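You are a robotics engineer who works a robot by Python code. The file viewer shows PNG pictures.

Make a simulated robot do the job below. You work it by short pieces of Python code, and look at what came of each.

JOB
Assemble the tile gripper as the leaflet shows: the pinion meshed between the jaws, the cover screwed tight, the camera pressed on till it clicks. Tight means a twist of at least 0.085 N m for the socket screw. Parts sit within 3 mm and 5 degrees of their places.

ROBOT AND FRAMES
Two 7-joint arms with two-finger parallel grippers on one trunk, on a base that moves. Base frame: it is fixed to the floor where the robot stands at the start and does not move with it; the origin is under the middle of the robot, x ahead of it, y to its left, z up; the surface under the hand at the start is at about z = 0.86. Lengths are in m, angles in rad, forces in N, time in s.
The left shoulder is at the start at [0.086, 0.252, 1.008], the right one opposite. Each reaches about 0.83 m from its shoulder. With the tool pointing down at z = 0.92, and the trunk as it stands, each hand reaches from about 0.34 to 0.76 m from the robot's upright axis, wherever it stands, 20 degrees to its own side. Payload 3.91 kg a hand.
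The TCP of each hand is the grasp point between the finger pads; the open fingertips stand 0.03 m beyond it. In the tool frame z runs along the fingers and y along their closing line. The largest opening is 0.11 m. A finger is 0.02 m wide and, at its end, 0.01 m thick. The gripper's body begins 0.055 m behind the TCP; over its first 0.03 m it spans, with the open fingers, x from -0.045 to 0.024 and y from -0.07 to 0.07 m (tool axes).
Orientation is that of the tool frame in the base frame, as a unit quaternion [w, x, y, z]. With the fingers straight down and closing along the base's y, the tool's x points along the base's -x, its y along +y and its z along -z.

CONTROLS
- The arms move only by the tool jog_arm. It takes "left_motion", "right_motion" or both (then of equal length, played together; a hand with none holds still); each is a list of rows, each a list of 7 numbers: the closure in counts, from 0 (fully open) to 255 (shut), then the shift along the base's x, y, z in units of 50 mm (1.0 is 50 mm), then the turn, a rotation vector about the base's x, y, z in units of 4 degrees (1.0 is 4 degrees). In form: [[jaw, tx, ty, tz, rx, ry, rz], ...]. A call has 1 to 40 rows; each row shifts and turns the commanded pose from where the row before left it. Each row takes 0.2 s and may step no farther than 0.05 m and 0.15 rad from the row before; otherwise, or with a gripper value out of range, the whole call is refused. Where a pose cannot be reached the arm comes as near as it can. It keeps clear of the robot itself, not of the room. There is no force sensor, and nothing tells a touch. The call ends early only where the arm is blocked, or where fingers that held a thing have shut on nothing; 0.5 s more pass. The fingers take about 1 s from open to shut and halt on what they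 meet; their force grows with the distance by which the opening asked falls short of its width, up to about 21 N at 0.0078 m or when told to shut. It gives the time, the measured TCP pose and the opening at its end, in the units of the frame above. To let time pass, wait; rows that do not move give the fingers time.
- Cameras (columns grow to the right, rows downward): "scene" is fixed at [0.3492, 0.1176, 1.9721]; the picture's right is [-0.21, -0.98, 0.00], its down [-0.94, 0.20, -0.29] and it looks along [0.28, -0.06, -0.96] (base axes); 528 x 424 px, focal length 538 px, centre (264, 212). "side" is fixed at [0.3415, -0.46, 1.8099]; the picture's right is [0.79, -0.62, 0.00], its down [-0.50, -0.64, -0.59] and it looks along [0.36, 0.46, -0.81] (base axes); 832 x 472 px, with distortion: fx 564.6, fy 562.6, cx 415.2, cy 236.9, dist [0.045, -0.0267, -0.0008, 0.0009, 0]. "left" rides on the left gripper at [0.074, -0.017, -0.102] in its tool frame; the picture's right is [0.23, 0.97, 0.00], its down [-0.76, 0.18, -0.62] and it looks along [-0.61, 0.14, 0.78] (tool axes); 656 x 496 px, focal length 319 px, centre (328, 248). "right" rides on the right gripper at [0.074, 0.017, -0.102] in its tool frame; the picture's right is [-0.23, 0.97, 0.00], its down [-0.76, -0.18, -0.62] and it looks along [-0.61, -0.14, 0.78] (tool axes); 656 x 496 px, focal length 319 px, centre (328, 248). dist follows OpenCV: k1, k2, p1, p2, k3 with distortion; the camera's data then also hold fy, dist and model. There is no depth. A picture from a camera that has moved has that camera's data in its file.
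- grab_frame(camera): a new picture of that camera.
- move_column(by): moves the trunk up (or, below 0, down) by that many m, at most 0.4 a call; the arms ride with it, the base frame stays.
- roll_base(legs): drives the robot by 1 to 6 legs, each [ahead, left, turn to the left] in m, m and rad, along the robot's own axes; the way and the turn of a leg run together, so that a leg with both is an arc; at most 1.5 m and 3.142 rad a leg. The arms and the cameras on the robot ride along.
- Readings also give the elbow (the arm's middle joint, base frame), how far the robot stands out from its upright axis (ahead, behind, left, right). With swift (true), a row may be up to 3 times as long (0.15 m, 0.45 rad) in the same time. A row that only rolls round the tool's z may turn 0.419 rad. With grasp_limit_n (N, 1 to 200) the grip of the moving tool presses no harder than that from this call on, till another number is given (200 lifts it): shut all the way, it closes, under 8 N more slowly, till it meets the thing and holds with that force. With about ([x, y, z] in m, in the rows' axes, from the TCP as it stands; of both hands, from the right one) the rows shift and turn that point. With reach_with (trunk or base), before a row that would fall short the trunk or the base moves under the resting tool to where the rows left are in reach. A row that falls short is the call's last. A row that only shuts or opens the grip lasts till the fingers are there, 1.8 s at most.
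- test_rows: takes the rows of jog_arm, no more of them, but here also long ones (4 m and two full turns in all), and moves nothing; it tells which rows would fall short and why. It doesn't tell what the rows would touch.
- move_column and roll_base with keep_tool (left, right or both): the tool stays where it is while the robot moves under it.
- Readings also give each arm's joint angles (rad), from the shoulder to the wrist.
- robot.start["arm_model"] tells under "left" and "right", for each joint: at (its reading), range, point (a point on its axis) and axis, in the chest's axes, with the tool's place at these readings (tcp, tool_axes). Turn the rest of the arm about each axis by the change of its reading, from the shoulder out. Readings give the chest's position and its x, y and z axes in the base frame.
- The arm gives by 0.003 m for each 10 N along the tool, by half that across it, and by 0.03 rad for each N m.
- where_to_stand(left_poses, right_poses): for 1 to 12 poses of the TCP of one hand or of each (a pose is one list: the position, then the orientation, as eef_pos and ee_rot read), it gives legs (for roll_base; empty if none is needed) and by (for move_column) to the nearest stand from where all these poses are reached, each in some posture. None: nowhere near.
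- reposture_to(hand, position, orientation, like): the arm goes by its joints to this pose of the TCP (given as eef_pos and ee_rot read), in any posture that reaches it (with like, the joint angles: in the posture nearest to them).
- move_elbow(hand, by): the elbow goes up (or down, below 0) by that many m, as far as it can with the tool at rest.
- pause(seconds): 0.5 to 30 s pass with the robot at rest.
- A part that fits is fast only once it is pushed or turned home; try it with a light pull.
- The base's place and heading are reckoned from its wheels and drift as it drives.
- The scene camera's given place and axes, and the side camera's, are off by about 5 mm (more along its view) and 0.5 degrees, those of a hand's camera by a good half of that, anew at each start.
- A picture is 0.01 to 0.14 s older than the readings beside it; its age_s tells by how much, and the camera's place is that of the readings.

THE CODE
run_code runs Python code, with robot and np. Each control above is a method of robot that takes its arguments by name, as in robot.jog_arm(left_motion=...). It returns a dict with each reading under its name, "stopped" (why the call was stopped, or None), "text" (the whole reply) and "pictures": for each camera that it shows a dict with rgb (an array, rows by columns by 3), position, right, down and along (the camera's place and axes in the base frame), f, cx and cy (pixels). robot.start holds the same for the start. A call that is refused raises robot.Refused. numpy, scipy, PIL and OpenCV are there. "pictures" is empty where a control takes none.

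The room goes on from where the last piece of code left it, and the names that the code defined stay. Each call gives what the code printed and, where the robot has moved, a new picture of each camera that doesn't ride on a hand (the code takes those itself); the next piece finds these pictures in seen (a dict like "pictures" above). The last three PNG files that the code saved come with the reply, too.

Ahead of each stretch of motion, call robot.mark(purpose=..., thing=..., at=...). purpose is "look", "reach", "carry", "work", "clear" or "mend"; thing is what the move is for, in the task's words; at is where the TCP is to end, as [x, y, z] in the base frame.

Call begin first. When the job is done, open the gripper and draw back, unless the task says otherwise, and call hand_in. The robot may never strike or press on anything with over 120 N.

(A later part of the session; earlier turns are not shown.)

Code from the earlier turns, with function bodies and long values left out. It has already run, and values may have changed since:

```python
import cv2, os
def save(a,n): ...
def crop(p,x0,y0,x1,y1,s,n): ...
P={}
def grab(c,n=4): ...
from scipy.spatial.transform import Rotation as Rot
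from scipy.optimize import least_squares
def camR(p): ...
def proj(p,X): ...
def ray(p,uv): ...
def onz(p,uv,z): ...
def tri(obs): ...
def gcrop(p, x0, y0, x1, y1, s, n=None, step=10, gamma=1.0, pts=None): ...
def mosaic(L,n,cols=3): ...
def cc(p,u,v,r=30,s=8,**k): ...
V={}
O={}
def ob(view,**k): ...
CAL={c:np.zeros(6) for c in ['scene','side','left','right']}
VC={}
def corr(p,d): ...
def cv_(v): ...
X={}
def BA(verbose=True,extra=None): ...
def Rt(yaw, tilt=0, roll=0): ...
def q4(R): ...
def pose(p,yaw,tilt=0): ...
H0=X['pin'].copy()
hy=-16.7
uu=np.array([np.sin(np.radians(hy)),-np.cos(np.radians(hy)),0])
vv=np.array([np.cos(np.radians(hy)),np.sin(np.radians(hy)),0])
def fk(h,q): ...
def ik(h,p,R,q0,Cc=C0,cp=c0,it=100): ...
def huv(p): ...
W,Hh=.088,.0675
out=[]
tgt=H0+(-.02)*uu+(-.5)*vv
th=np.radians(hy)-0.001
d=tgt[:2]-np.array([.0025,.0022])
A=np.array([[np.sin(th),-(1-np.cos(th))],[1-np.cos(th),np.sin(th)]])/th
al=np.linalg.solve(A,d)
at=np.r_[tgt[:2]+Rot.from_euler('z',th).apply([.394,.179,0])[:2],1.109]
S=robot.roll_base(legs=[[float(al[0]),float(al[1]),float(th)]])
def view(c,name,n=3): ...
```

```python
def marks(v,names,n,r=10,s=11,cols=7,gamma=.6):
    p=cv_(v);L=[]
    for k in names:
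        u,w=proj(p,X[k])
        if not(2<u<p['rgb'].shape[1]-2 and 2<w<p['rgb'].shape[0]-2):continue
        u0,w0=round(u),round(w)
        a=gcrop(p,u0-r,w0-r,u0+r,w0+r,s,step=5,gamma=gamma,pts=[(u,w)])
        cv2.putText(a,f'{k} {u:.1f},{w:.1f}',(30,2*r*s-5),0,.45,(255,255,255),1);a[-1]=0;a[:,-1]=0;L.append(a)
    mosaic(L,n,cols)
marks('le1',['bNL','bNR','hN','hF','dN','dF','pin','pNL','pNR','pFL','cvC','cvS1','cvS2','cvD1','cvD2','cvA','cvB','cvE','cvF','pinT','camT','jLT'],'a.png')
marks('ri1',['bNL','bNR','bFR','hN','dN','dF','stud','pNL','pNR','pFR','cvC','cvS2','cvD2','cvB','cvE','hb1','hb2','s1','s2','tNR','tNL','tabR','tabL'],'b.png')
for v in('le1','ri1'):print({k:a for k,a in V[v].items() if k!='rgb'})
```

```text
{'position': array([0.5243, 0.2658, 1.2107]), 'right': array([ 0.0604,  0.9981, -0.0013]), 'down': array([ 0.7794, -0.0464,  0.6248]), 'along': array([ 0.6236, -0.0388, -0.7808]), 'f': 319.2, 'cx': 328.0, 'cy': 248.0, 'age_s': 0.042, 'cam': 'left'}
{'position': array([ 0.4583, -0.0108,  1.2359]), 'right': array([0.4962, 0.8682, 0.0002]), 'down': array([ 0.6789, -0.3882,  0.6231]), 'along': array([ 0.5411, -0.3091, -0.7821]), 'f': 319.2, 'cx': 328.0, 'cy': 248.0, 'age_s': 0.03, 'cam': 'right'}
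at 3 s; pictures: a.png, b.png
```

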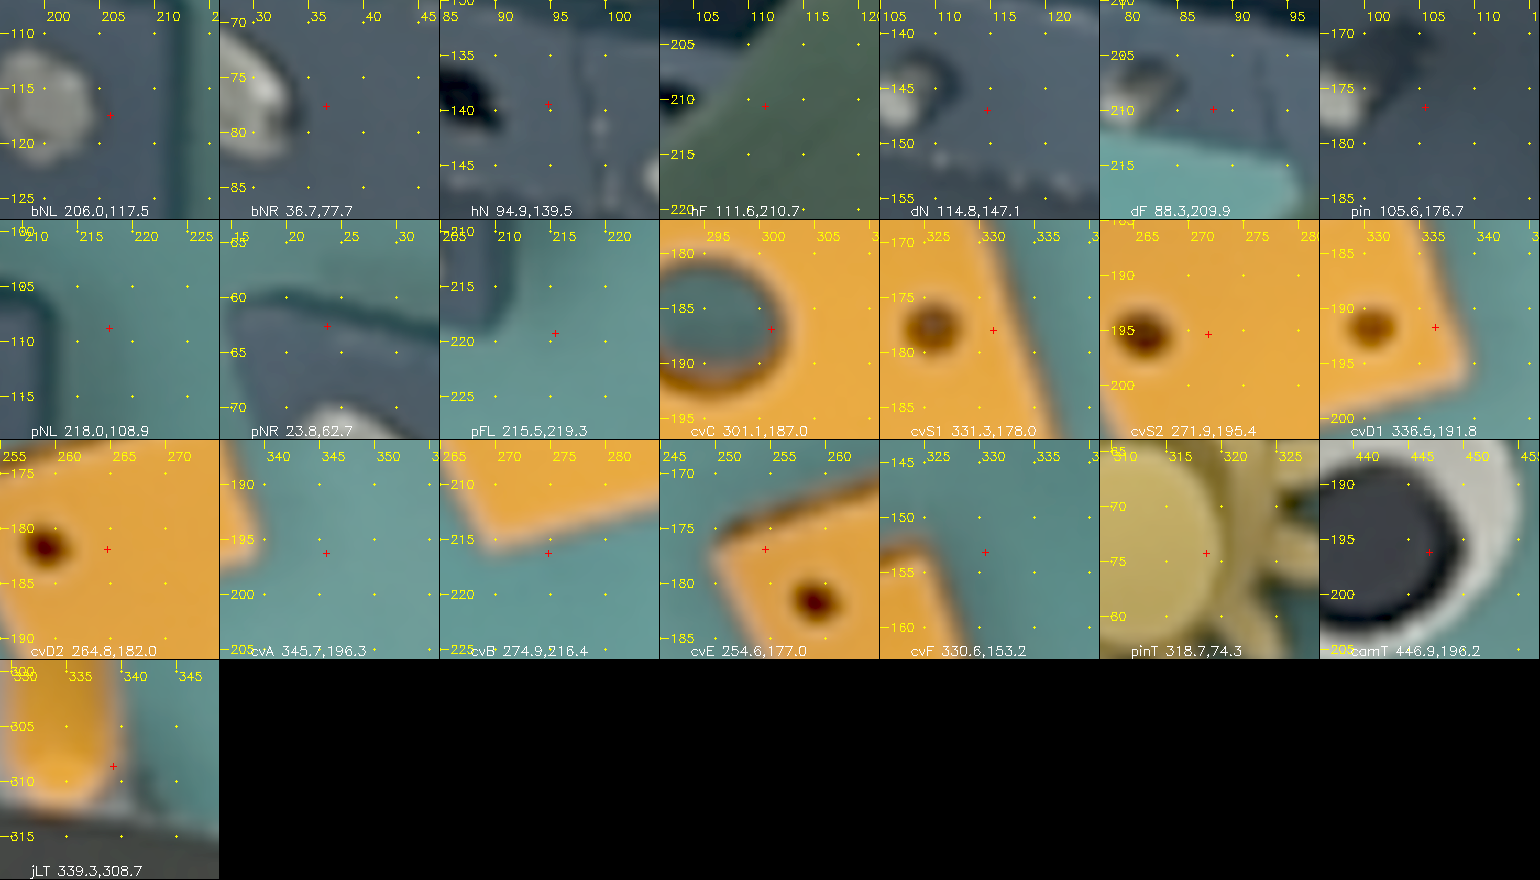

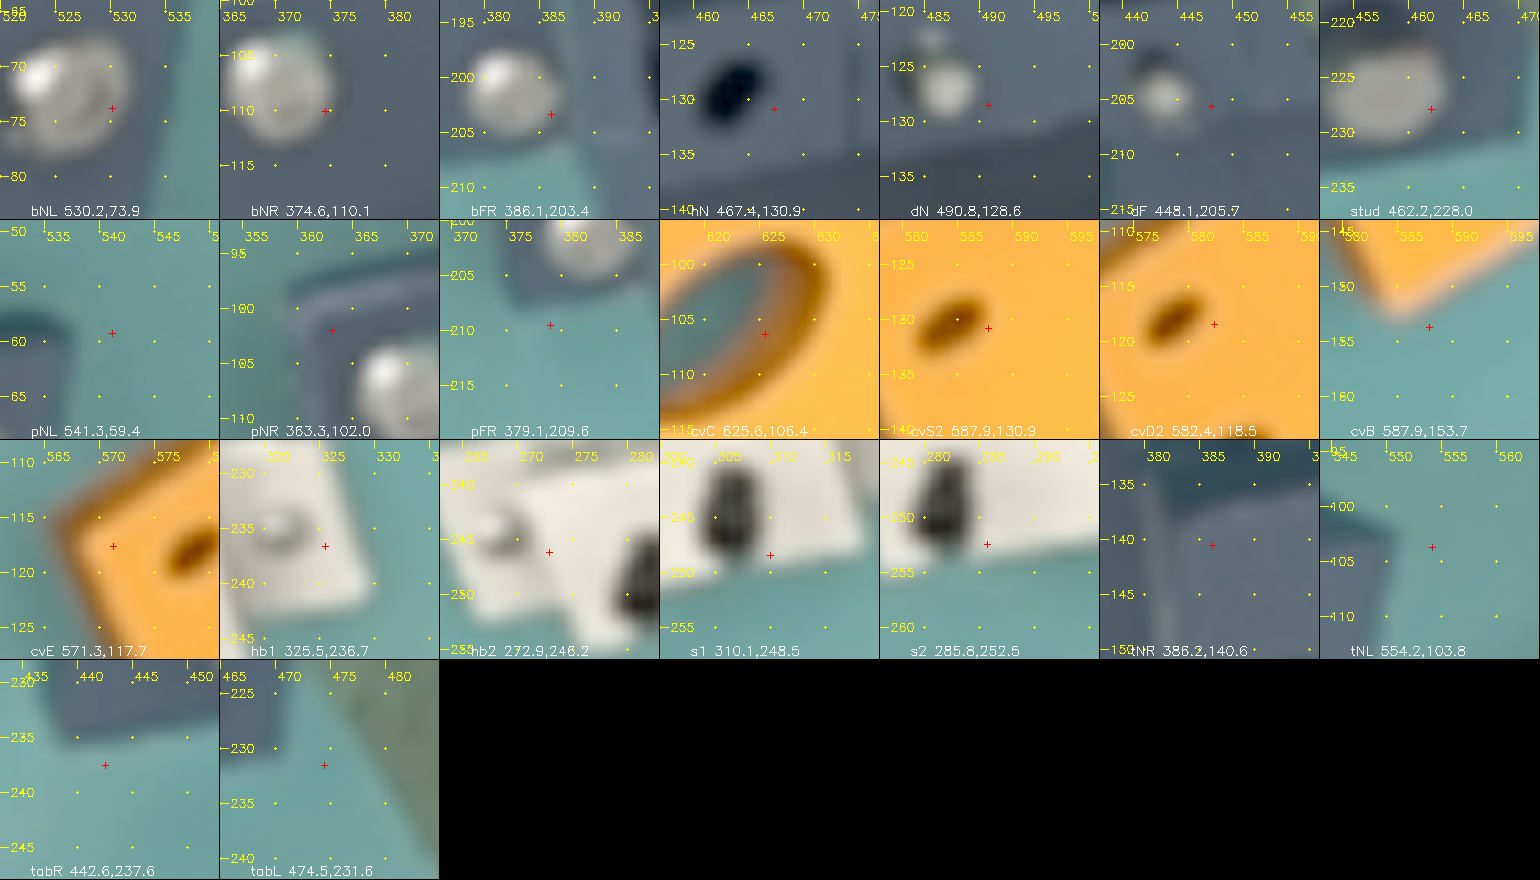

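```python
for v in V: V[v]['stand']=0 if v.endswith('0') else 1
STAND=1
OFF={0:np.zeros(3)}
def offs(p,o):
    if o is None: return p
    R=Rot.from_euler('z',o[2]).as_matrix();c=np.array([.65,.04,0]);q=dict(p)
    q['position']=R@(p['position']-c)+c+[o[0],o[1],0]
    for k in('right','down','along'):q[k]=R@p[k]
    return q
def cv_(v):
    p=V[v]
    return corr(offs(p,OFF.get(p['stand'])),CAL[p['cam']]+VC.get(v,0))
def view(c,name,n=3):
    p=grab(c,n);p['cam']=c;p['stand']=STAND if c in('left','right') else 0;p['S']={k:a for k,a in S.items() if k!='pictures'};V[name]=p
    if c in CMD: p['cmd']=(CMD[c][0].copy(),CMD[c][1])
    return p
def BA(verbose=True,extra=None):
    names=[n for n in O if len(O[n])>=2]
    cams=list(CAL);hv=[v for v in V if V[v]['cam'] in('left','right') and any(v in O[n] for n in names)];st=list(OFF)
    x0=np.concatenate([CAL[c] for c in cams]+[OFF[k] for k in st]+[VC.get(v,np.zeros(6)) for v in hv]+[tri([(cv_(v),uv) for v,uv in O[n].items()])[0] for n in names])
    byv={}
    for i,n in enumerate(names):
        for v,uv in O[n].items(): byv.setdefault(v,[]).append((i,uv))
    byv={v:(np.array([a for a,b in L]),np.array([b for a,b in L])) for v,L in byv.items()}
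    a=24+3*len(st)
    def un(x):
        return dict(zip(cams,x[:24].reshape(4,6))),dict(zip(st,x[24:a].reshape(-1,3))),dict(zip(hv,x[a:a+6*len(hv)].reshape(-1,6))),x[a+6*len(hv):].reshape(-1,3)
    def f(x):
        C,F,W,Y=un(x);r=[]
        for v,(ii,uv) in byv.items():
            p=corr(offs(V[v],F.get(V[v]['stand'])),C[V[v]['cam']]+W.get(v,0))
            r.append(((proj(p,Y[ii])-uv)/(0.3 if v[0]=='s' else 0.4)).ravel())
        for c in cams:
            r.append(C[c]/(np.array([.004,.004,.007,.007,.007,.007])*(1 if c[0]=='s' else .55)))
        for k in st: r.append(F[k]/.01)
        for v in hv: r.append(W[v]/np.array([.0005]*3+[.001]*3))
        if extra: r.append(np.atleast_1d(extra(dict(zip(names,Y)),C)))
        return np.concatenate(r)
    s=least_squares(f,x0,x_scale=1e-3,loss='soft_l1',f_scale=2)
    C,F,W,Y=un(s.x);CAL.update(C);VC.update(W);OFF.update(F);X.update(dict(zip(names,Y)))
    cov=np.linalg.pinv(s.jac.T@s.jac);sd=np.sqrt(np.diag(cov))
    if verbose:
        for i,c in enumerate(cams): print(c,np.round(CAL[c]*1e3,2),'sd',np.round(sd[6*i:6*i+6]*1e3,2))
        print(OFF)
        for n in names:
            e={v:np.round(proj(cv_(v),X[n])-uv,1).tolist() for v,uv in O[n].items()}
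            print(n,X[n],len(e),{v:a for v,a in e.items() if np.hypot(*a)>0.7})
ob('le1',bNL=(199.6,116.8),hN=(86.8,138.9),dN=(106.6,146.3),pin=(97.5,176),pNR=(14.6,62),cvC=(295.5,186.7),cvS1=(325.8,178),cvS2=(266,195.5),cvD1=(330.7,191.8),cvD2=(259.1,181.7),cvA=(339.8,196.5),cvB=(269.4,216.5),cvE=(249.6,177),cvF=(325,153),pinT=(312,73.7),camT=(441.2,196.1),jLT=(334.5,309.5))
ob('ri1',bNL=(526.2,72.7),bNR=(370.5,108.3),bFR=(382.6,201.6),hN=(463.6,129.5),dN=(487.1,127.1),dF=(444,204.8),stud=(458,226.5),pNL=(537.8,58.7),pFR=(375,208.2),cvC=(622,105.9),cvS2=(584.4,130.5),cvD2=(578.7,118.2),cvB=(584.8,153.3),cvE=(568,117),hb1=(321.6,235.3),hb2=(268.8,244.7),tNR=(382.2,138.6),tNL=(551,102.7),tabR=(438.5,236.3),tabL=(470.8,230.8),s1=(306.4,246.6),s2=(281.9,250.5))
BA()
# motion helpers
def Rq(q): return Rot.from_quat([q[1],q[2],q[3],q[0]])
CMD={h:[np.array(S[h+'_eef_pos']),Rt(np.degrees(-0.290-0.0005))] for h in('left','right')}
JAW={'left':0.,'right':0.}
def cnt(w): return float(np.clip(255*(1-w/.11),0,255))
def ypr(R):
    e=(R*Rot.from_quat([0,1,0,0]).inv()).as_euler('ZYX',degrees=True);return np.round([e[0],-e[1],e[2]],2)
def plan(h,wps,v=.035,w=9,nmin=1):
    # wps: (pos, Rot or None, jaw or None[, n rows]); list of absolute poses
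    p,R=CMD[h];j=JAW[h];out=[]
    for wp in wps:
        p1=p if wp[0] is None else np.array(wp[0],float);R1=R if wp[1] is None else wp[1];j1=j if wp[2] is None else wp[2]
        rv=(R1*R.inv()).as_rotvec()
        n=wp[3] if len(wp)>3 else max(nmin,int(np.ceil(max(np.linalg.norm(p1-p)/v,np.degrees(np.linalg.norm(rv))/min(w,8.4))-1e-9)))
        for i in range(1,n+1): out.append((p+(p1-p)*i/n,Rot.from_rotvec(rv*i/n)*R,j1))
        p,R,j=p1,R1,j1
    return out
def rows(h,path):
    p,R=CMD[h];out=[]
    for p1,R1,j in path:
        out.append([float(j)]+((p1-p)/.05).tolist()+(np.degrees((R1*R.inv()).as_rotvec())/4).tolist());p,R=p1,R1
    return out
LOG=[]
def run(test=False,quiet=False,**k):
    global S
    paths={h:k.pop(h) for h in('left','right') if h in k}
    n=max(len(p) for p in paths.values())
    paths={h:p+[p[-1]]*(n-len(p)) for h,p in paths.items()}
    a={h+'_motion':rows(h,p) for h,p in paths.items()}
    if test: print(robot.test_rows(**a)['text']);return
    S=robot.jog_arm(**a,**k)
    for h,p in paths.items():
        CMD[h]=[p[-1][0].copy(),p[-1][1]];JAW[h]=p[-1][2]
        LOG.append((h,CMD[h][0].copy(),CMD[h][1],{k:a for k,a in S.items() if k!='pictures'}))
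        if not quiet: rep(h)
    if S['stopped']: print('STOPPED',S['text'])
def rep(h):
    p=np.array(S[h+'_eef_pos']);R=Rq(S[h+'_ee_rot'])
    print(h,'t',S['t'],'pos',p,'err mm',np.round((p-CMD[h][0])*1e3,1),'ypr',ypr(R),'cmd',ypr(CMD[h][1]),'w',S[h+'_gripper_width'],'q',S[h+'_joint angles'],'chest',S['chest position'])
mosaic([gcrop(V['ri1'],165,85,275,195,7,gamma=.8),gcrop(V['ri0'],280,130,370,240,7,gamma=.8)],'a.png',2)
```

```text
scene [-0.73  3.24 -1.19 -1.92  1.65  0.95] sd [3.01 3.03 4.29 2.95 2.95 2.83]
side [ 0.3   1.86  1.2  -1.99 -2.99  0.51] sd [2.95 2.78 4.3  2.7  3.   2.86]
left [ 0.45  0.37 -1.14  0.74 -2.18  3.27] sd [1.86 1.68 2.63 2.7  3.21 2.8 ]
right [-0.23  0.89  1.93 -1.51  3.14 -1.78] sd [1.67 1.66 2.62 2.76 2.8  2.61]
{0: array([-0.0021, -0.0041, -0.0051])}
bNL [0.613  0.1303 0.8759] 6 {}
bNR [ 0.5668 -0.0198  0.8755] 4 {}
hN [0.6097 0.049  0.933 ] 5 {}
hF [0.6823 0.027  0.9323] 2 {}
dN [0.6154 0.0671 0.9385] 5 {}
dF [0.6766 0.0087 0.9384] 3 {}
pin [0.6458 0.0379 0.9303] 3 {}
stud [0.7204 0.0149 0.9293] 3 {}
cvC [0.6996 0.2167 0.8715] 5 {}
cvS1 [0.6903 0.2531 0.872 ] 4 {}
cvS2 [0.7087 0.1798 0.8717] 4 {}
cvD1 [0.7089 0.2579 0.8717] 3 {}
cvD2 [0.6903 0.1751 0.8719] 5 {}
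cvA [0.7159 0.2685 0.8717] 3 {}
cvB [0.7387 0.1785 0.8718] 4 {}
cvE [0.6835 0.165  0.8715] 5 {}
cvF [0.6606 0.2543 0.8717] 4 {}
pinT [0.5777 0.2489 0.8981] 4 {}
camT [0.7004 0.3762 0.9107] 3 {}
s1 [ 0.6847 -0.1737  0.8884] 3 {}
s2 [ 0.6745 -0.2077  0.8873] 3 {}
hb1 [ 0.691  -0.1529  0.8683] 4 {}
hb2 [ 0.6676 -0.2285  0.8683] 4 {}
kL [1.1145 0.15   0.8686] 2 {}
kS [1.0525 0.0752 0.868 ] 2 {}
jLT [0.8608 0.2535 0.9232] 3 {}
tabL [0.7444 0.0278 0.9172] 3 {}
tabR [ 0.7322 -0.009   0.9185] 3 {}
tNR [ 0.5805 -0.0207  0.9319] 4 {}
tNL [0.6249 0.1231 0.9323] 3 {}
bFR [ 0.6784 -0.0545  0.8766] 3 {}
pNL [0.6066 0.1432 0.8729] 3 {}
pNR [ 0.5545 -0.0268  0.8724] 3 {}
pFL [0.7382 0.1021 0.8716] 2 {}
pFR [ 0.6856 -0.0675  0.8716] 3 {}
at 3 s; pictures: a.png
```

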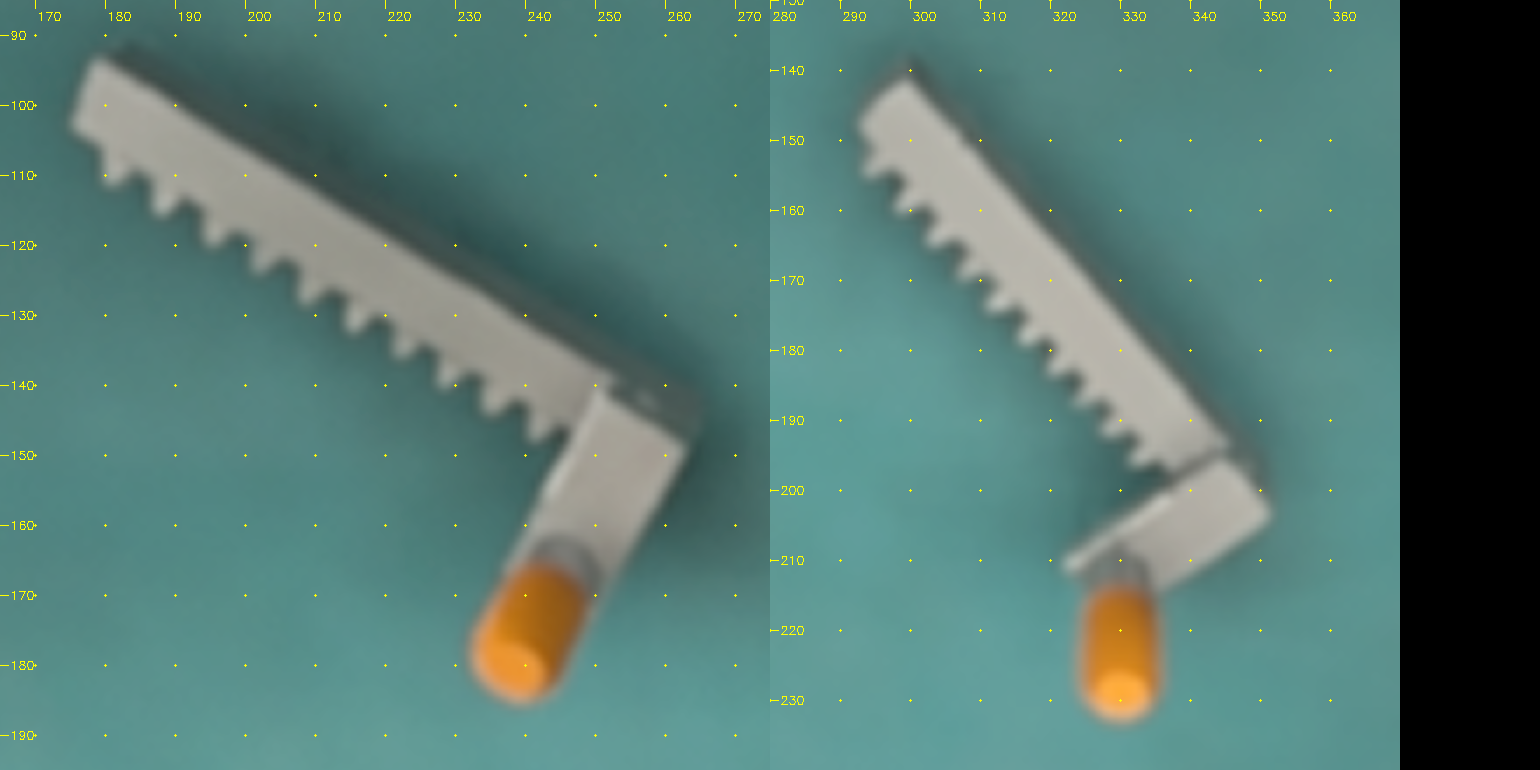

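```python
ob('ri1',jRT=(238.1,181.2),jRa=(178.4,93),jRb=(175,103.2),jRc=(263.2,148.7),jRd=(250,140.4),jRt0=(180.6,111.2),jRt9=(241.4,147.8))
ob('ri0',jRT=(330.1,229.5),jRa=(299.6,141),jRb=(292.3,147.2),jRc=(351.8,203.6),jRd=(344.5,195.2),jRt0=(293.8,155),jRt9=(331.8,196.2))
ob('sc0',jLa=(145.3,108.3),jLc=(166.2,142.6));ob('si0',jLa=(434.3,140.6),jLc=(411.3,165))
BA(False)
for n in ['jRT','jRa','jRb','jRc','jRd','jRt0','jRt9','jLT','jLa','jLc']:print(n,X[n])
def ang(d): return np.degrees(np.arctan2(d[1],d[0]))
print(ang(X['jRa']-X['jRc']),ang(X['jRt0']-X['jRt9']),np.linalg.norm(X['jRt0']-X['jRt9'])/9,ang(X['jLa']-X['jLc']),ang(X['tNR']-X['tNL']),ang(X['bNR']-X['bNL']))
```

```text
jRT [ 0.5495 -0.1728  0.9246]
jRa [ 0.4545 -0.1858  0.8783]
jRb [ 0.4598 -0.1962  0.878 ]
jRc [ 0.5436 -0.1428  0.8856]
jRd [ 0.5285 -0.1492  0.8875]
jRt0 [ 0.4686 -0.1969  0.8786]
jRt9 [ 0.5319 -0.1662  0.8783]
jLT [0.8607 0.2534 0.9232]
jLa [0.9564 0.2553 0.879 ]
jLc [0.8616 0.222  0.8866]
-154.26687469102743 -154.12665941709736 0.007814541013916767 19.366721982983304 -107.204119128637 -107.13243450649611
at 3 s; pictures: none, as the robot has not moved
```

```python
from math import comb
def curve(h,ctrl,R1=None,j=None,n=None,start=None,v=.036,w=6.2,rspan=(0,1)):
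    p,R=CMD[h] if start is None else start[:2];j=(JAW[h] if start is None else start[2]) if j is None else j
    C=np.array([p]+[np.array(c,float) for c in ctrl]);m=len(C)-1
    ts=np.linspace(0,1,200);B=sum(comb(m,i)*np.outer(ts**i*(1-ts)**(m-i),C[i]) for i in range(m+1))
    sl=np.r_[0,np.cumsum(np.linalg.norm(np.diff(B,axis=0),axis=1))]
    rv=np.zeros(3) if R1 is None else (R1*R.inv()).as_rotvec()
    if n is None: n=int(np.ceil(max(sl[-1]/v,np.degrees(np.linalg.norm(rv))/w/(rspan[1]-rspan[0]),2)))
    out=[]
    for i in range(1,n+1):
        t=i/n;e=.4*t+.6*(3*t*t-2*t**3);er=np.clip((e-rspan[0])/(rspan[1]-rspan[0]),0,1)
        out.append((np.array([np.interp(e*sl[-1],sl,B[:,k]) for k in range(3)]) if sl[-1]>1e-9 else C[-1],Rot.from_rotvec(rv*er)*R,j))
    return out
hy=-17.15
pl=curve('left',[[.84,.254,1.06],[.8607,.2534,.985]],Rt(-70.6),cnt(.05),n=10)
pr=curve('right',[[.548,-.165,1.08],[.5495,-.1728,.985]],Rt(-64.2),cnt(.05),n=10)
run(test=True,left=pl,right=pr)
```

```text
every row is in reach
at 3 s; pictures: scene, side
```

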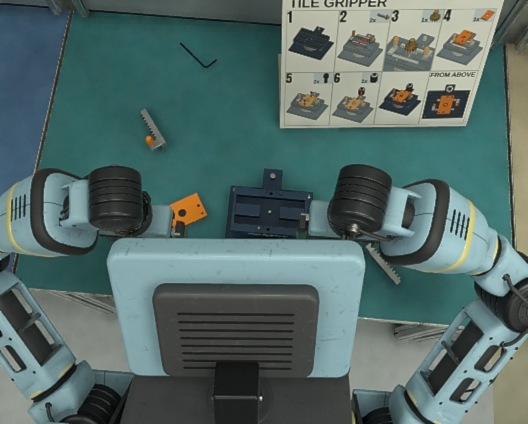

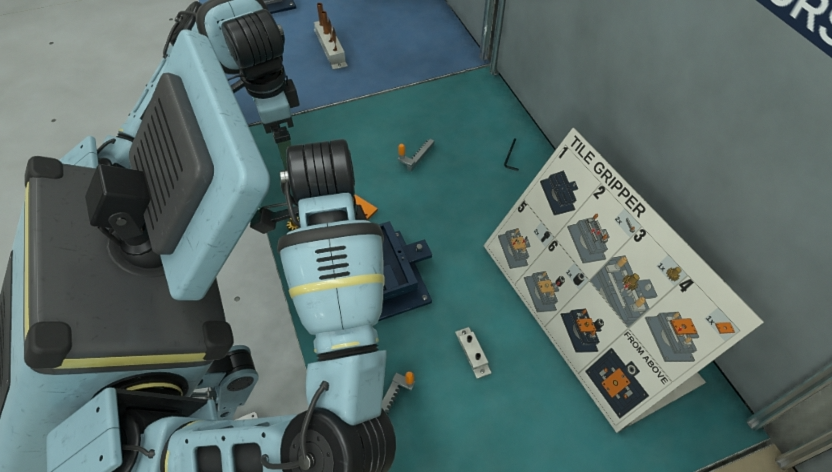

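```python
robot.mark(purpose='reach',thing='jaws',at=[.5495,-.1728,.927])
run(left=pl,right=pr)
def show(v,n,pts=None,box=(0,0,656,350),s=2.3,gamma=.75,step=50):
    gcrop(V[v],*box,s,n,step=step,gamma=gamma,pts=None if pts is None else proj(cv_(v),np.array(pts)))
view('left','le2');view('right','ri2')
show('le2','a.png',list(X.values()));show('ri2','b.png',list(X.values()))
```

```text
left t 5.4 pos [0.8585 0.2515 0.9841] err mm [-2.2 -1.9 -0.9] ypr [-70.46  -0.23   0.12] cmd [-70.6  -0.    0. ] w 0.0506 q [2.468, 0.492, -1.559, 1.059, 1.716, -1.82, -0.354] chest [0.2373, 0.1826, 1.0211]
right t 5.4 pos [ 0.5494 -0.1734  0.9853] err mm [-0.1 -0.6  0.3] ypr [-64.17  -0.41   0.01] cmd [-64.2  -0.    0. ] w 0.0495 q [2.555, 0.906, -1.518, 1.913, -1.23, 1.81, -1.257] chest [0.2373, 0.1826, 1.0211]
at 5 s; pictures: scene, side, a.png, b.png
```

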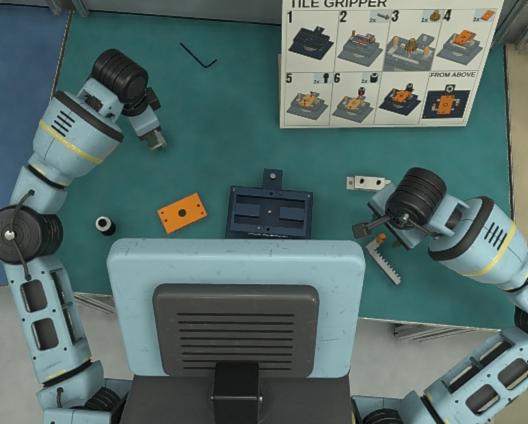

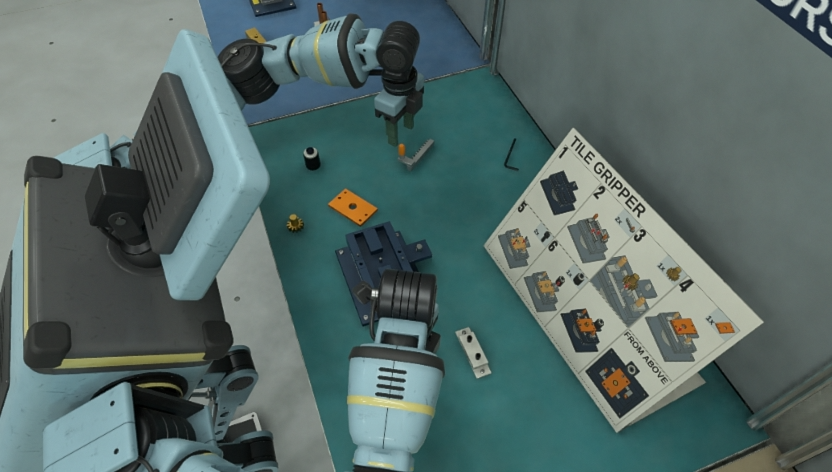

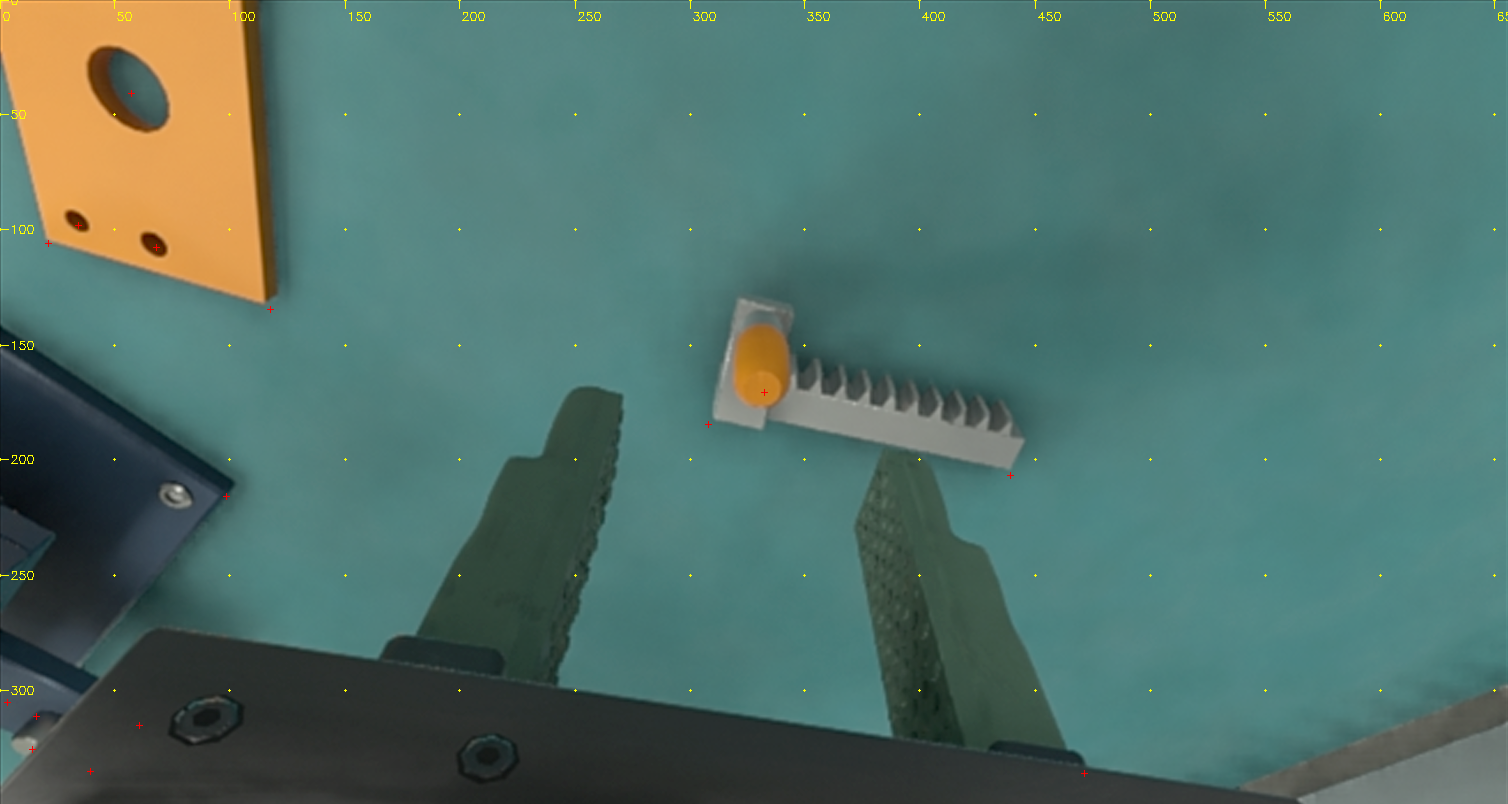

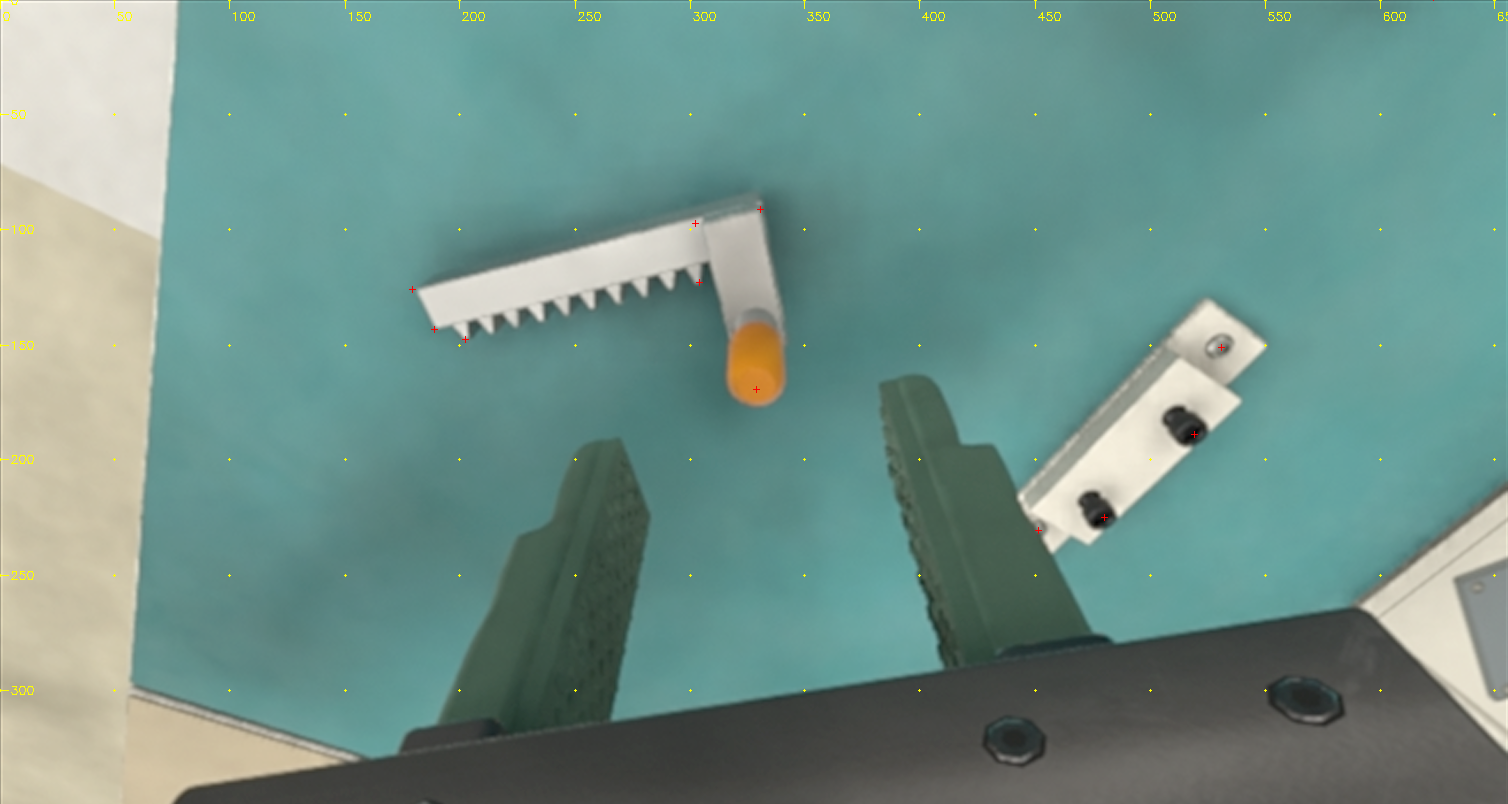

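```python
mosaic([gcrop(V['le2'],300,120,455,215,7,gamma=.8),gcrop(V['le2'],10,10,130,140,5,gamma=.8)],'a.png',2)
mosaic([gcrop(V['ri2'],172,80,352,185,6,gamma=1),gcrop(V['ri2'],435,122,560,245,5.2,gamma=.6)],'b.png',2)
L=[cc(V['le1'],195,175,35,5.4,gamma=.6),cc(V['le1'],445,228,35,5.4,gamma=.6),cc(V['le2'],260,190,35,5.4,gamma=.6),cc(V['le2'],390,218,35,5.4,gamma=.6),
   cc(V['ri1'],208,225,35,5.4,gamma=.6),cc(V['ri0'],465,170,35,5.4,gamma=.6),cc(V['ri2'],268,210,35,5.4,gamma=.6),cc(V['ri2'],395,185,35,5.4,gamma=.6)]
mosaic(L,'c.png',4)
for v in ['le1','ri1','le2','ri2']:
    p=V[v];h=p['cam']
    if 'S' in p:
        R=Rq(p['S'][h+'_ee_rot']);print(v,R.inv().apply(p['position']-p['S'][h+'_eef_pos']),R.inv().apply(camR(p).T).ravel())
        R=p['cmd'][1];print(v,R.inv().apply(p['position']-p['cmd'][0]),R.inv().apply(camR(p).T).ravel())
for i in range(3):
    p=robot.grab_frame(camera='left')['pictures']['left'];print(p['position'],p['along'])
print(S['text']);print(S['pictures'].keys())
```

```text
le2 [ 0.074  -0.0172 -0.1014] [ 0.2273  0.9738  0.0001 -0.7608  0.1776 -0.6242 -0.6079  0.1418  0.7812]
le2 [ 0.0725 -0.0203 -0.1008] [ 0.2296  0.9733 -0.0029 -0.7628  0.1781 -0.6216 -0.6045  0.1449  0.7833]
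ri2 [ 0.0753  0.0172 -0.1016] [-0.2283  0.9736  0.0002 -0.7593 -0.1779 -0.6259 -0.6093 -0.1431  0.7799]
ri2 [ 0.0741  0.0168 -0.1024] [-0.2278  0.9737  0.0017 -0.7639 -0.1776 -0.6204 -0.6038 -0.1426  0.7843]
[0.8175 0.315  1.0858] [ 0.3375 -0.522  -0.7833]
[0.8175 0.315  1.0858] [ 0.3375 -0.522  -0.7833]
[0.8175 0.315  1.0858] [ 0.3375 -0.522  -0.7833]
t: 5.4
left_eef_pos: [0.8585, 0.2515, 0.9841]
left_ee_rot: [-0.001, 0.577, 0.817, 0.002]
left_gripper_width: 0.0506
left_joint angles: [2.468, 0.492, -1.559, 1.059, 1.716, -1.82, -0.354]
left_elbow: [0.6475, 0.459, 1.0931]
right_eef_pos: [0.5494, -0.1734, 0.9853]
right_ee_rot: [-0.003, 0.531, 0.847, 0.002]
right_gripper_width: 0.0495
right_joint angles: [2.555, 0.906, -1.518, 1.913, -1.23, 1.81, -1.257]
right_elbow: [0.3184, -0.3591, 1.09]
left joints allow a turn about the tool's z of: [2.618, -3.316]
right joints allow a turn about the tool's z of: [4.363, -1.745]
trunk travel left (down, up): [-0.267, 0.247]
robot x, y, heading: [0.1705, 0.2027, -0.29]
stands out: [0.704, 0.32, 0.45, 0.563]
chest position: [0.2373, 0.1826, 1.0211]
chest axes: [[0.7822, -0.2339, -0.5774], [0.2865, 0.9581, 0.0], [0.5532, -0.1654, 0.8164]]
dict_keys([])
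at 5 s; pictures: c.png
```

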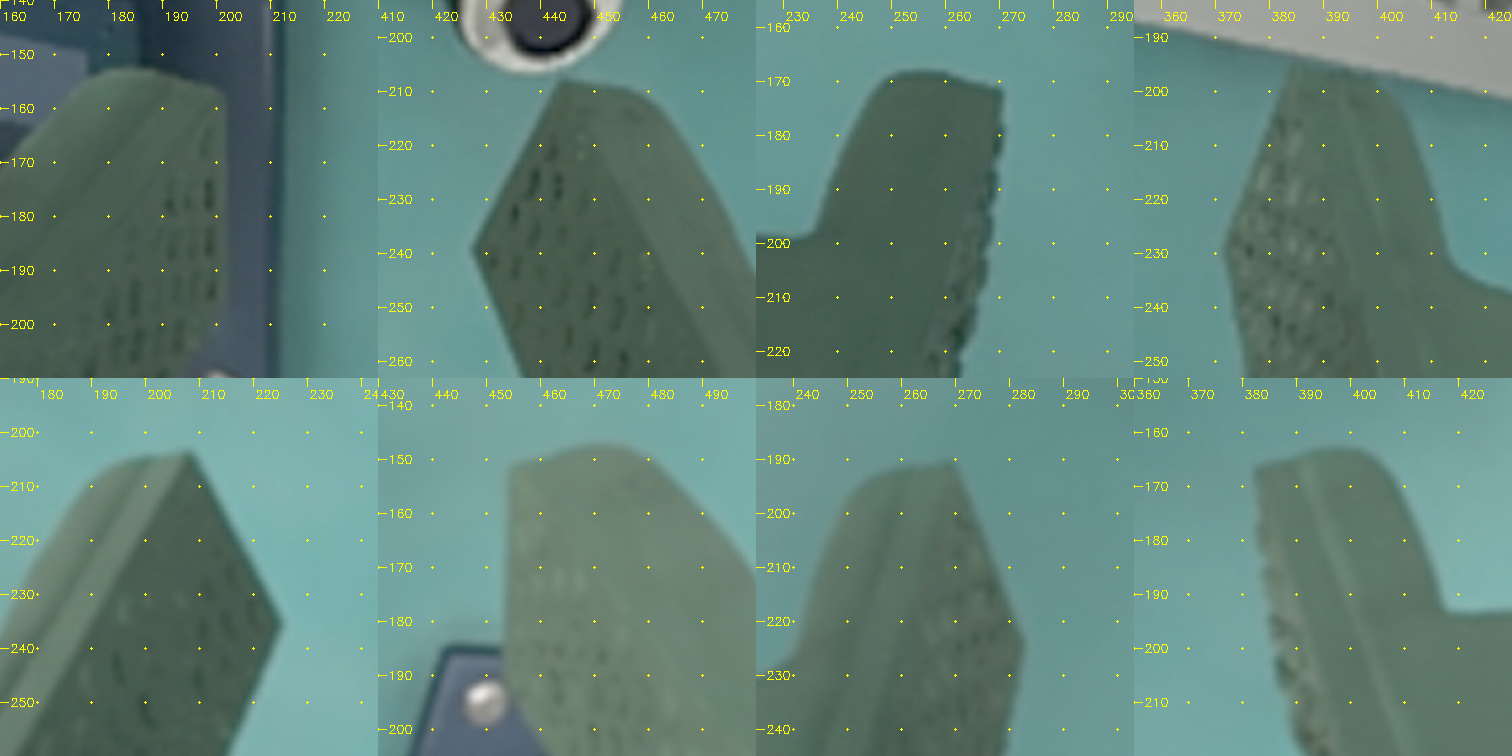

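```python
MT={'left':dict(position=np.array([.074,-.017,-.102]),right=np.array([.2272,.9738,0]),down=np.array([-.7612,.1776,-.6237]),along=np.array([-.6074,.1417,.7817]),f=319.2,cx=328.,cy=248.),
    'right':dict(position=np.array([.074,.017,-.102]),right=np.array([-.2272,.9738,0]),down=np.array([-.7612,-.1776,-.6237]),along=np.array([-.6074,-.1417,.7817]),f=319.2,cx=328.,cy=248.)}
FO={'left':[(1,-1,0,(201.8,156.8)),(1,1,0,(444,207.6)),(-1,1,0,(427,239.5)),(1,-1,1,(271,171.5)),(1,1,1,(384.2,195)),(-1,1,1,(371.6,228.8))],
    'right':[(1,-1,0,(208.3,203.3)),(-1,-1,0,(225.6,235.7)),(1,1,0,(454,151.3)),(1,-1,1,(270,190.2)),(-1,-1,1,(283,224.5)),(1,1,1,(382,166.5))]}
WW={'left':[.1099,.0506],'right':[.1099,.0495]}
for h in FO:
    def f(x):
        p=corr(MT[h],x[:6])
        return np.r_[np.concatenate([proj(p,[a*x[6],b*(WW[h][k]+x[7])/2,.03])-uv for a,b,k,uv in FO[h]])/.3,x[3:6]/.004,x[7]/.0005]
    s=least_squares(f,np.r_[np.zeros(6),.01,0],x_scale=1e-3);print(h,np.round(s.x*1e3,2),np.round(s.fun*.3,1),corr(MT[h],s.x[:6])['position'])
mosaic([gcrop(V['le2'],300,120,455,215,5,gamma=.8),gcrop(V['le2'],10,10,130,140,5,gamma=.8)],'a.png',2)
gcrop(V['ri2'],172,80,352,185,8,'b.png');gcrop(V['ri2'],435,122,560,245,8,'c.png',gamma=.5)
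```

```text
left [ 1.74 -1.4   1.85  0.73 -2.96  1.67  9.66  1.16] [-0.3  0.  -0.   0.   0.1 -0.   0.5 -0.   0.   0.1 -0.3 -0.1  0.1 -0.2  0.1  0.7] [ 0.0743 -0.0153 -0.0997]
right [-0.59  0.28  4.32  0.41  2.06 -1.91  9.57  0.94] [-0.   0.  -0.  -0.   0.2 -0.1  0.   0.   0.2 -0.  -0.3  0.1  0.   0.2 -0.1  0.6] [ 0.0713  0.0158 -0.0988]
at 5 s; pictures: a.png, b.png, c.png
```

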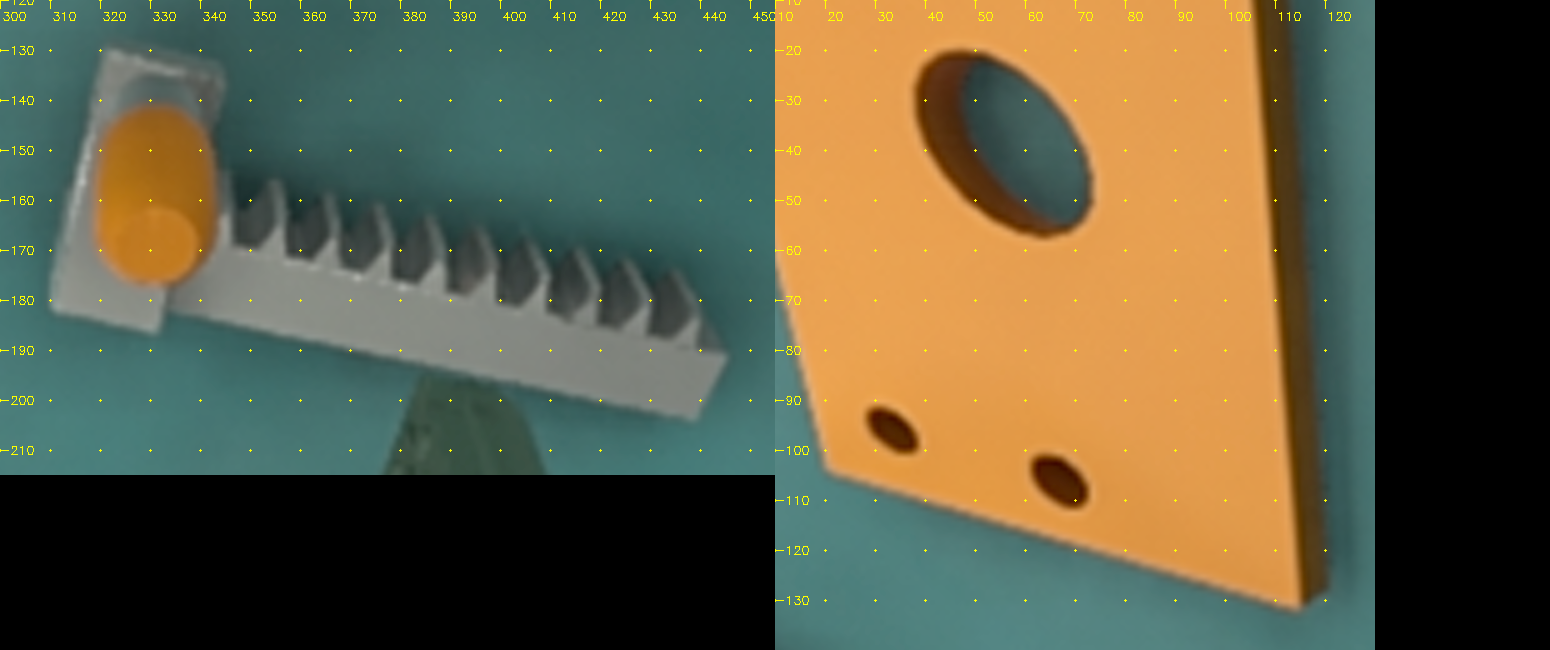

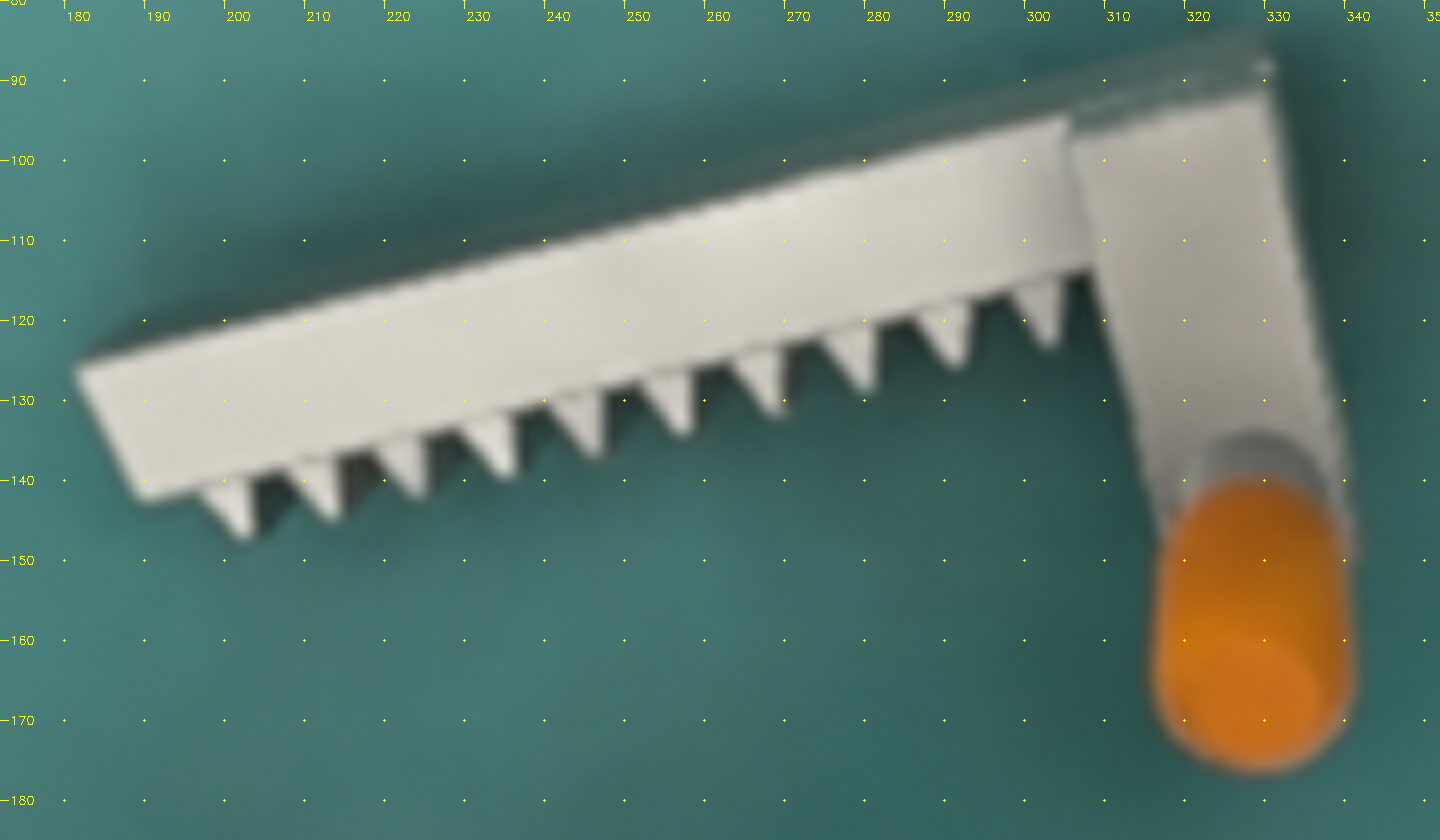

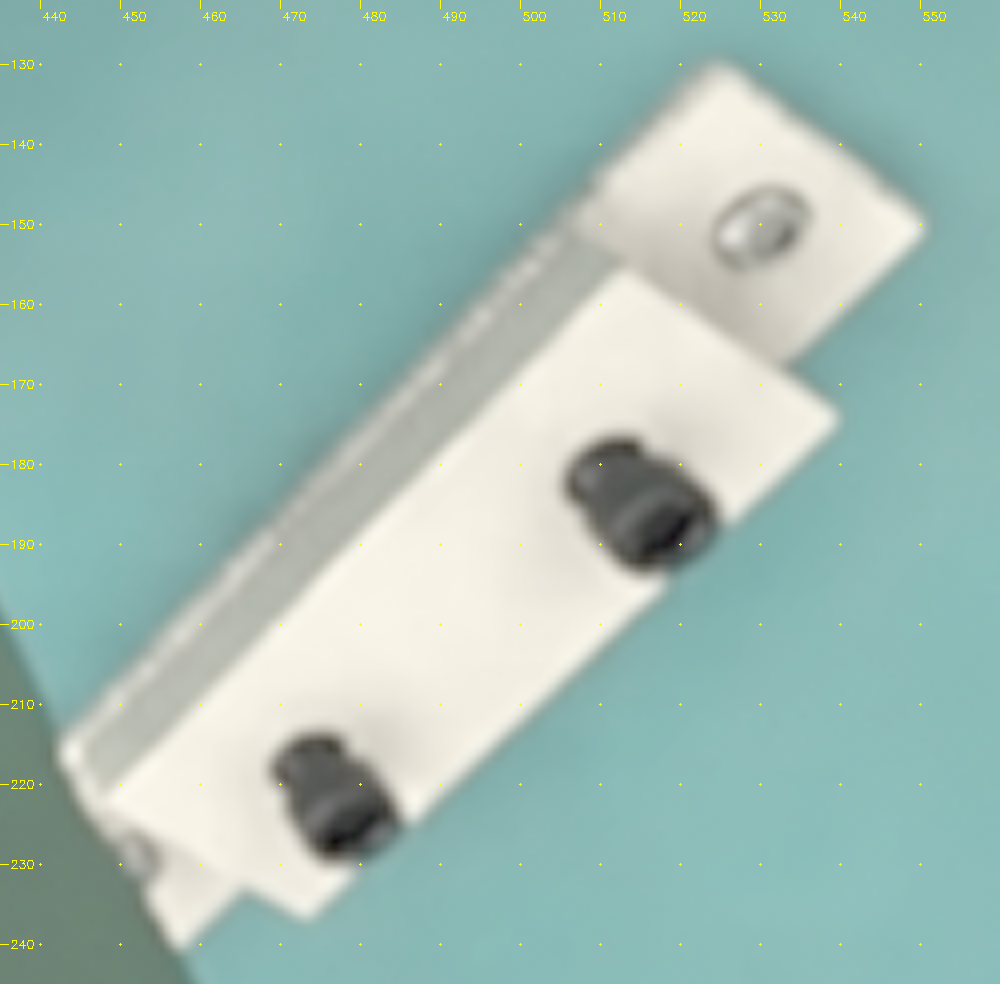

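```python
ob('le2',jLT=(331.3,168.8),jLa=(439.4,204.3),jLc=(309.6,182),cvS2=(66.9,106.2),cvD2=(33.5,95.9),cvC=(55.9,39.3),cvB=(115.3,132.2),cvE=(20,104.3))
ob('ri2',jRT=(329,167.9),jRa=(181,125.9),jRb=(189.6,143),jRc=(331,91.4),jRd=(305.7,97.5),jRt0=(202.5,147.7),jRt9=(303.1,123.4),s1=(517.5,187.9),s2=(478.8,225),hb1=(530.4,150.7))
del O['jRd']['ri0'];O['jRd']['ri0']=np.array([344.8,195.8])
def fing(Y,C):
    r=[]
    for h in FO:
        p=corr(MT[h],C[h])
        r+= [(proj(p,[a*.0096,b*(WW[h][k]+.001)/2,.03])-uv)/.3 for a,b,k,uv in FO[h]]
    for grp in (['cvC','cvS1','cvS2','cvD1','cvD2','cvA','cvB','cvE','cvF'],['jRT','jLT'],['jRa','jRb','jLa','jRt0','jRt9'],['jRc','jRd','jLc'],['hN','hF','tNR','tNL'],['dN','dF'],['s1','s2'],['bNL','bNR','bFR']):
        z=np.array([Y[g][2] for g in grp]);r.append((z-z.mean())/.0002)
    return np.concatenate(r)
BA(True,fing)
for v in VC:print(v,np.round(VC[v]*1e3,1))
```

```text
scene [-0.84  2.25 -0.45 -2.81  1.26 -0.22] sd [2.54 2.65 1.4  2.36 2.2  1.75]
side [ 2.69  1.78  1.27 -3.38 -4.18  0.29] sd [2.37 2.31 1.9  2.01 2.18 1.77]
left [ 1.9  -1.27  2.05  1.63 -4.2   2.24] sd [0.34 0.28 0.21 1.86 2.   1.2 ]
right [-0.72  0.37  4.22  1.04  3.03 -2.56] sd [0.25 0.28 0.19 1.83 1.48 1.  ]
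{0: array([-0.0034, -0.0047, -0.0059])}
bNL [0.6129 0.1304 0.8716] 6 {}
bNR [ 0.5664 -0.0203  0.8716] 4 {}
hN [0.6098 0.0487 0.9286] 5 {}
hF [0.6824 0.0266 0.9286] 2 {}
dN [0.6155 0.0669 0.9343] 5 {}
dF [0.6768 0.0083 0.9343] 3 {}
pin [0.646  0.0376 0.9261] 3 {}
stud [0.7207 0.0145 0.9251] 3 {}
cvC [0.6997 0.2167 0.8675] 6 {}
cvS1 [0.6905 0.2535 0.8675] 4 {}
cvS2 [0.7088 0.1799 0.8675] 5 {}
cvD1 [0.7089 0.2582 0.8675] 3 {}
cvD2 [0.6905 0.1753 0.8674] 6 {}
cvA [0.716  0.2689 0.8675] 3 {}
cvB [0.7382 0.1787 0.8676] 5 {}
cvE [0.6835 0.1651 0.8674] 6 {}
cvF [0.6606 0.2546 0.8675] 4 {}
pinT [0.5776 0.2494 0.8937] 4 {}
camT [0.7005 0.3768 0.9066] 3 {}
s1 [ 0.685  -0.1748  0.8833] 4 {}
s2 [ 0.6745 -0.209   0.8833] 4 {}
hb1 [ 0.6915 -0.1538  0.8637] 5 {}
hb2 [ 0.6678 -0.2298  0.8635] 4 {}
kL [1.1164 0.1503 0.8633] 2 {}
kS [1.0541 0.0751 0.8628] 2 {}
jLT [0.8612 0.2538 0.9191] 4 {}
tabL [0.7449 0.0274 0.9129] 3 {}
tabR [ 0.7326 -0.0095  0.9142] 3 {}
tNR [ 0.5801 -0.0213  0.9285] 4 {}
tNL [0.6248 0.1229 0.9286] 3 {}
bFR [ 0.6788 -0.0551  0.8716] 3 {}
pNL [0.6064 0.1432 0.8687] 3 {}
pNR [ 0.5542 -0.0274  0.8682] 3 {}
pFL [0.7385 0.102  0.8671] 2 {}
pFR [ 0.6858 -0.0682  0.867 ] 3 {}
jRT [ 0.5497 -0.1741  0.9192] 3 {}
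jRa [ 0.4542 -0.1873  0.8735] 3 {}
jRb [ 0.4594 -0.1976  0.8735] 3 {}
jRc [ 0.5439 -0.1441  0.8806] 3 {}
jRd [ 0.5299 -0.1508  0.8806] 3 {'ri1': [0.9, 0.9], 'ri0': [-0.2, -0.7]}
jRt0 [ 0.468  -0.1987  0.8736] 3 {}
jRt9 [ 0.5314 -0.1678  0.8736] 3 {}
jLa [0.9577 0.2563 0.8735] 3 {}
jLc [0.8635 0.223  0.8806] 3 {}
le0 [-0.3  0.5 -0.2 -0.8 -0.5 -0.2]
ri0 [ 0.2 -0.3 -0.1  0.6  0.4 -0. ]
le1 [ 0.1 -0.8 -0.1  1.   0.1  0.7]
ri1 [-0.2 -0.1  0.3 -0.4 -0.2 -0.1]
le2 [ 0.2  0.2 -0.  -0.2  0.1  0.3]
ri2 [ 0.3  0.1 -0.1  0.1  0.2 -0.2]
at 5 s; pictures: none, as the robot has not moved
```

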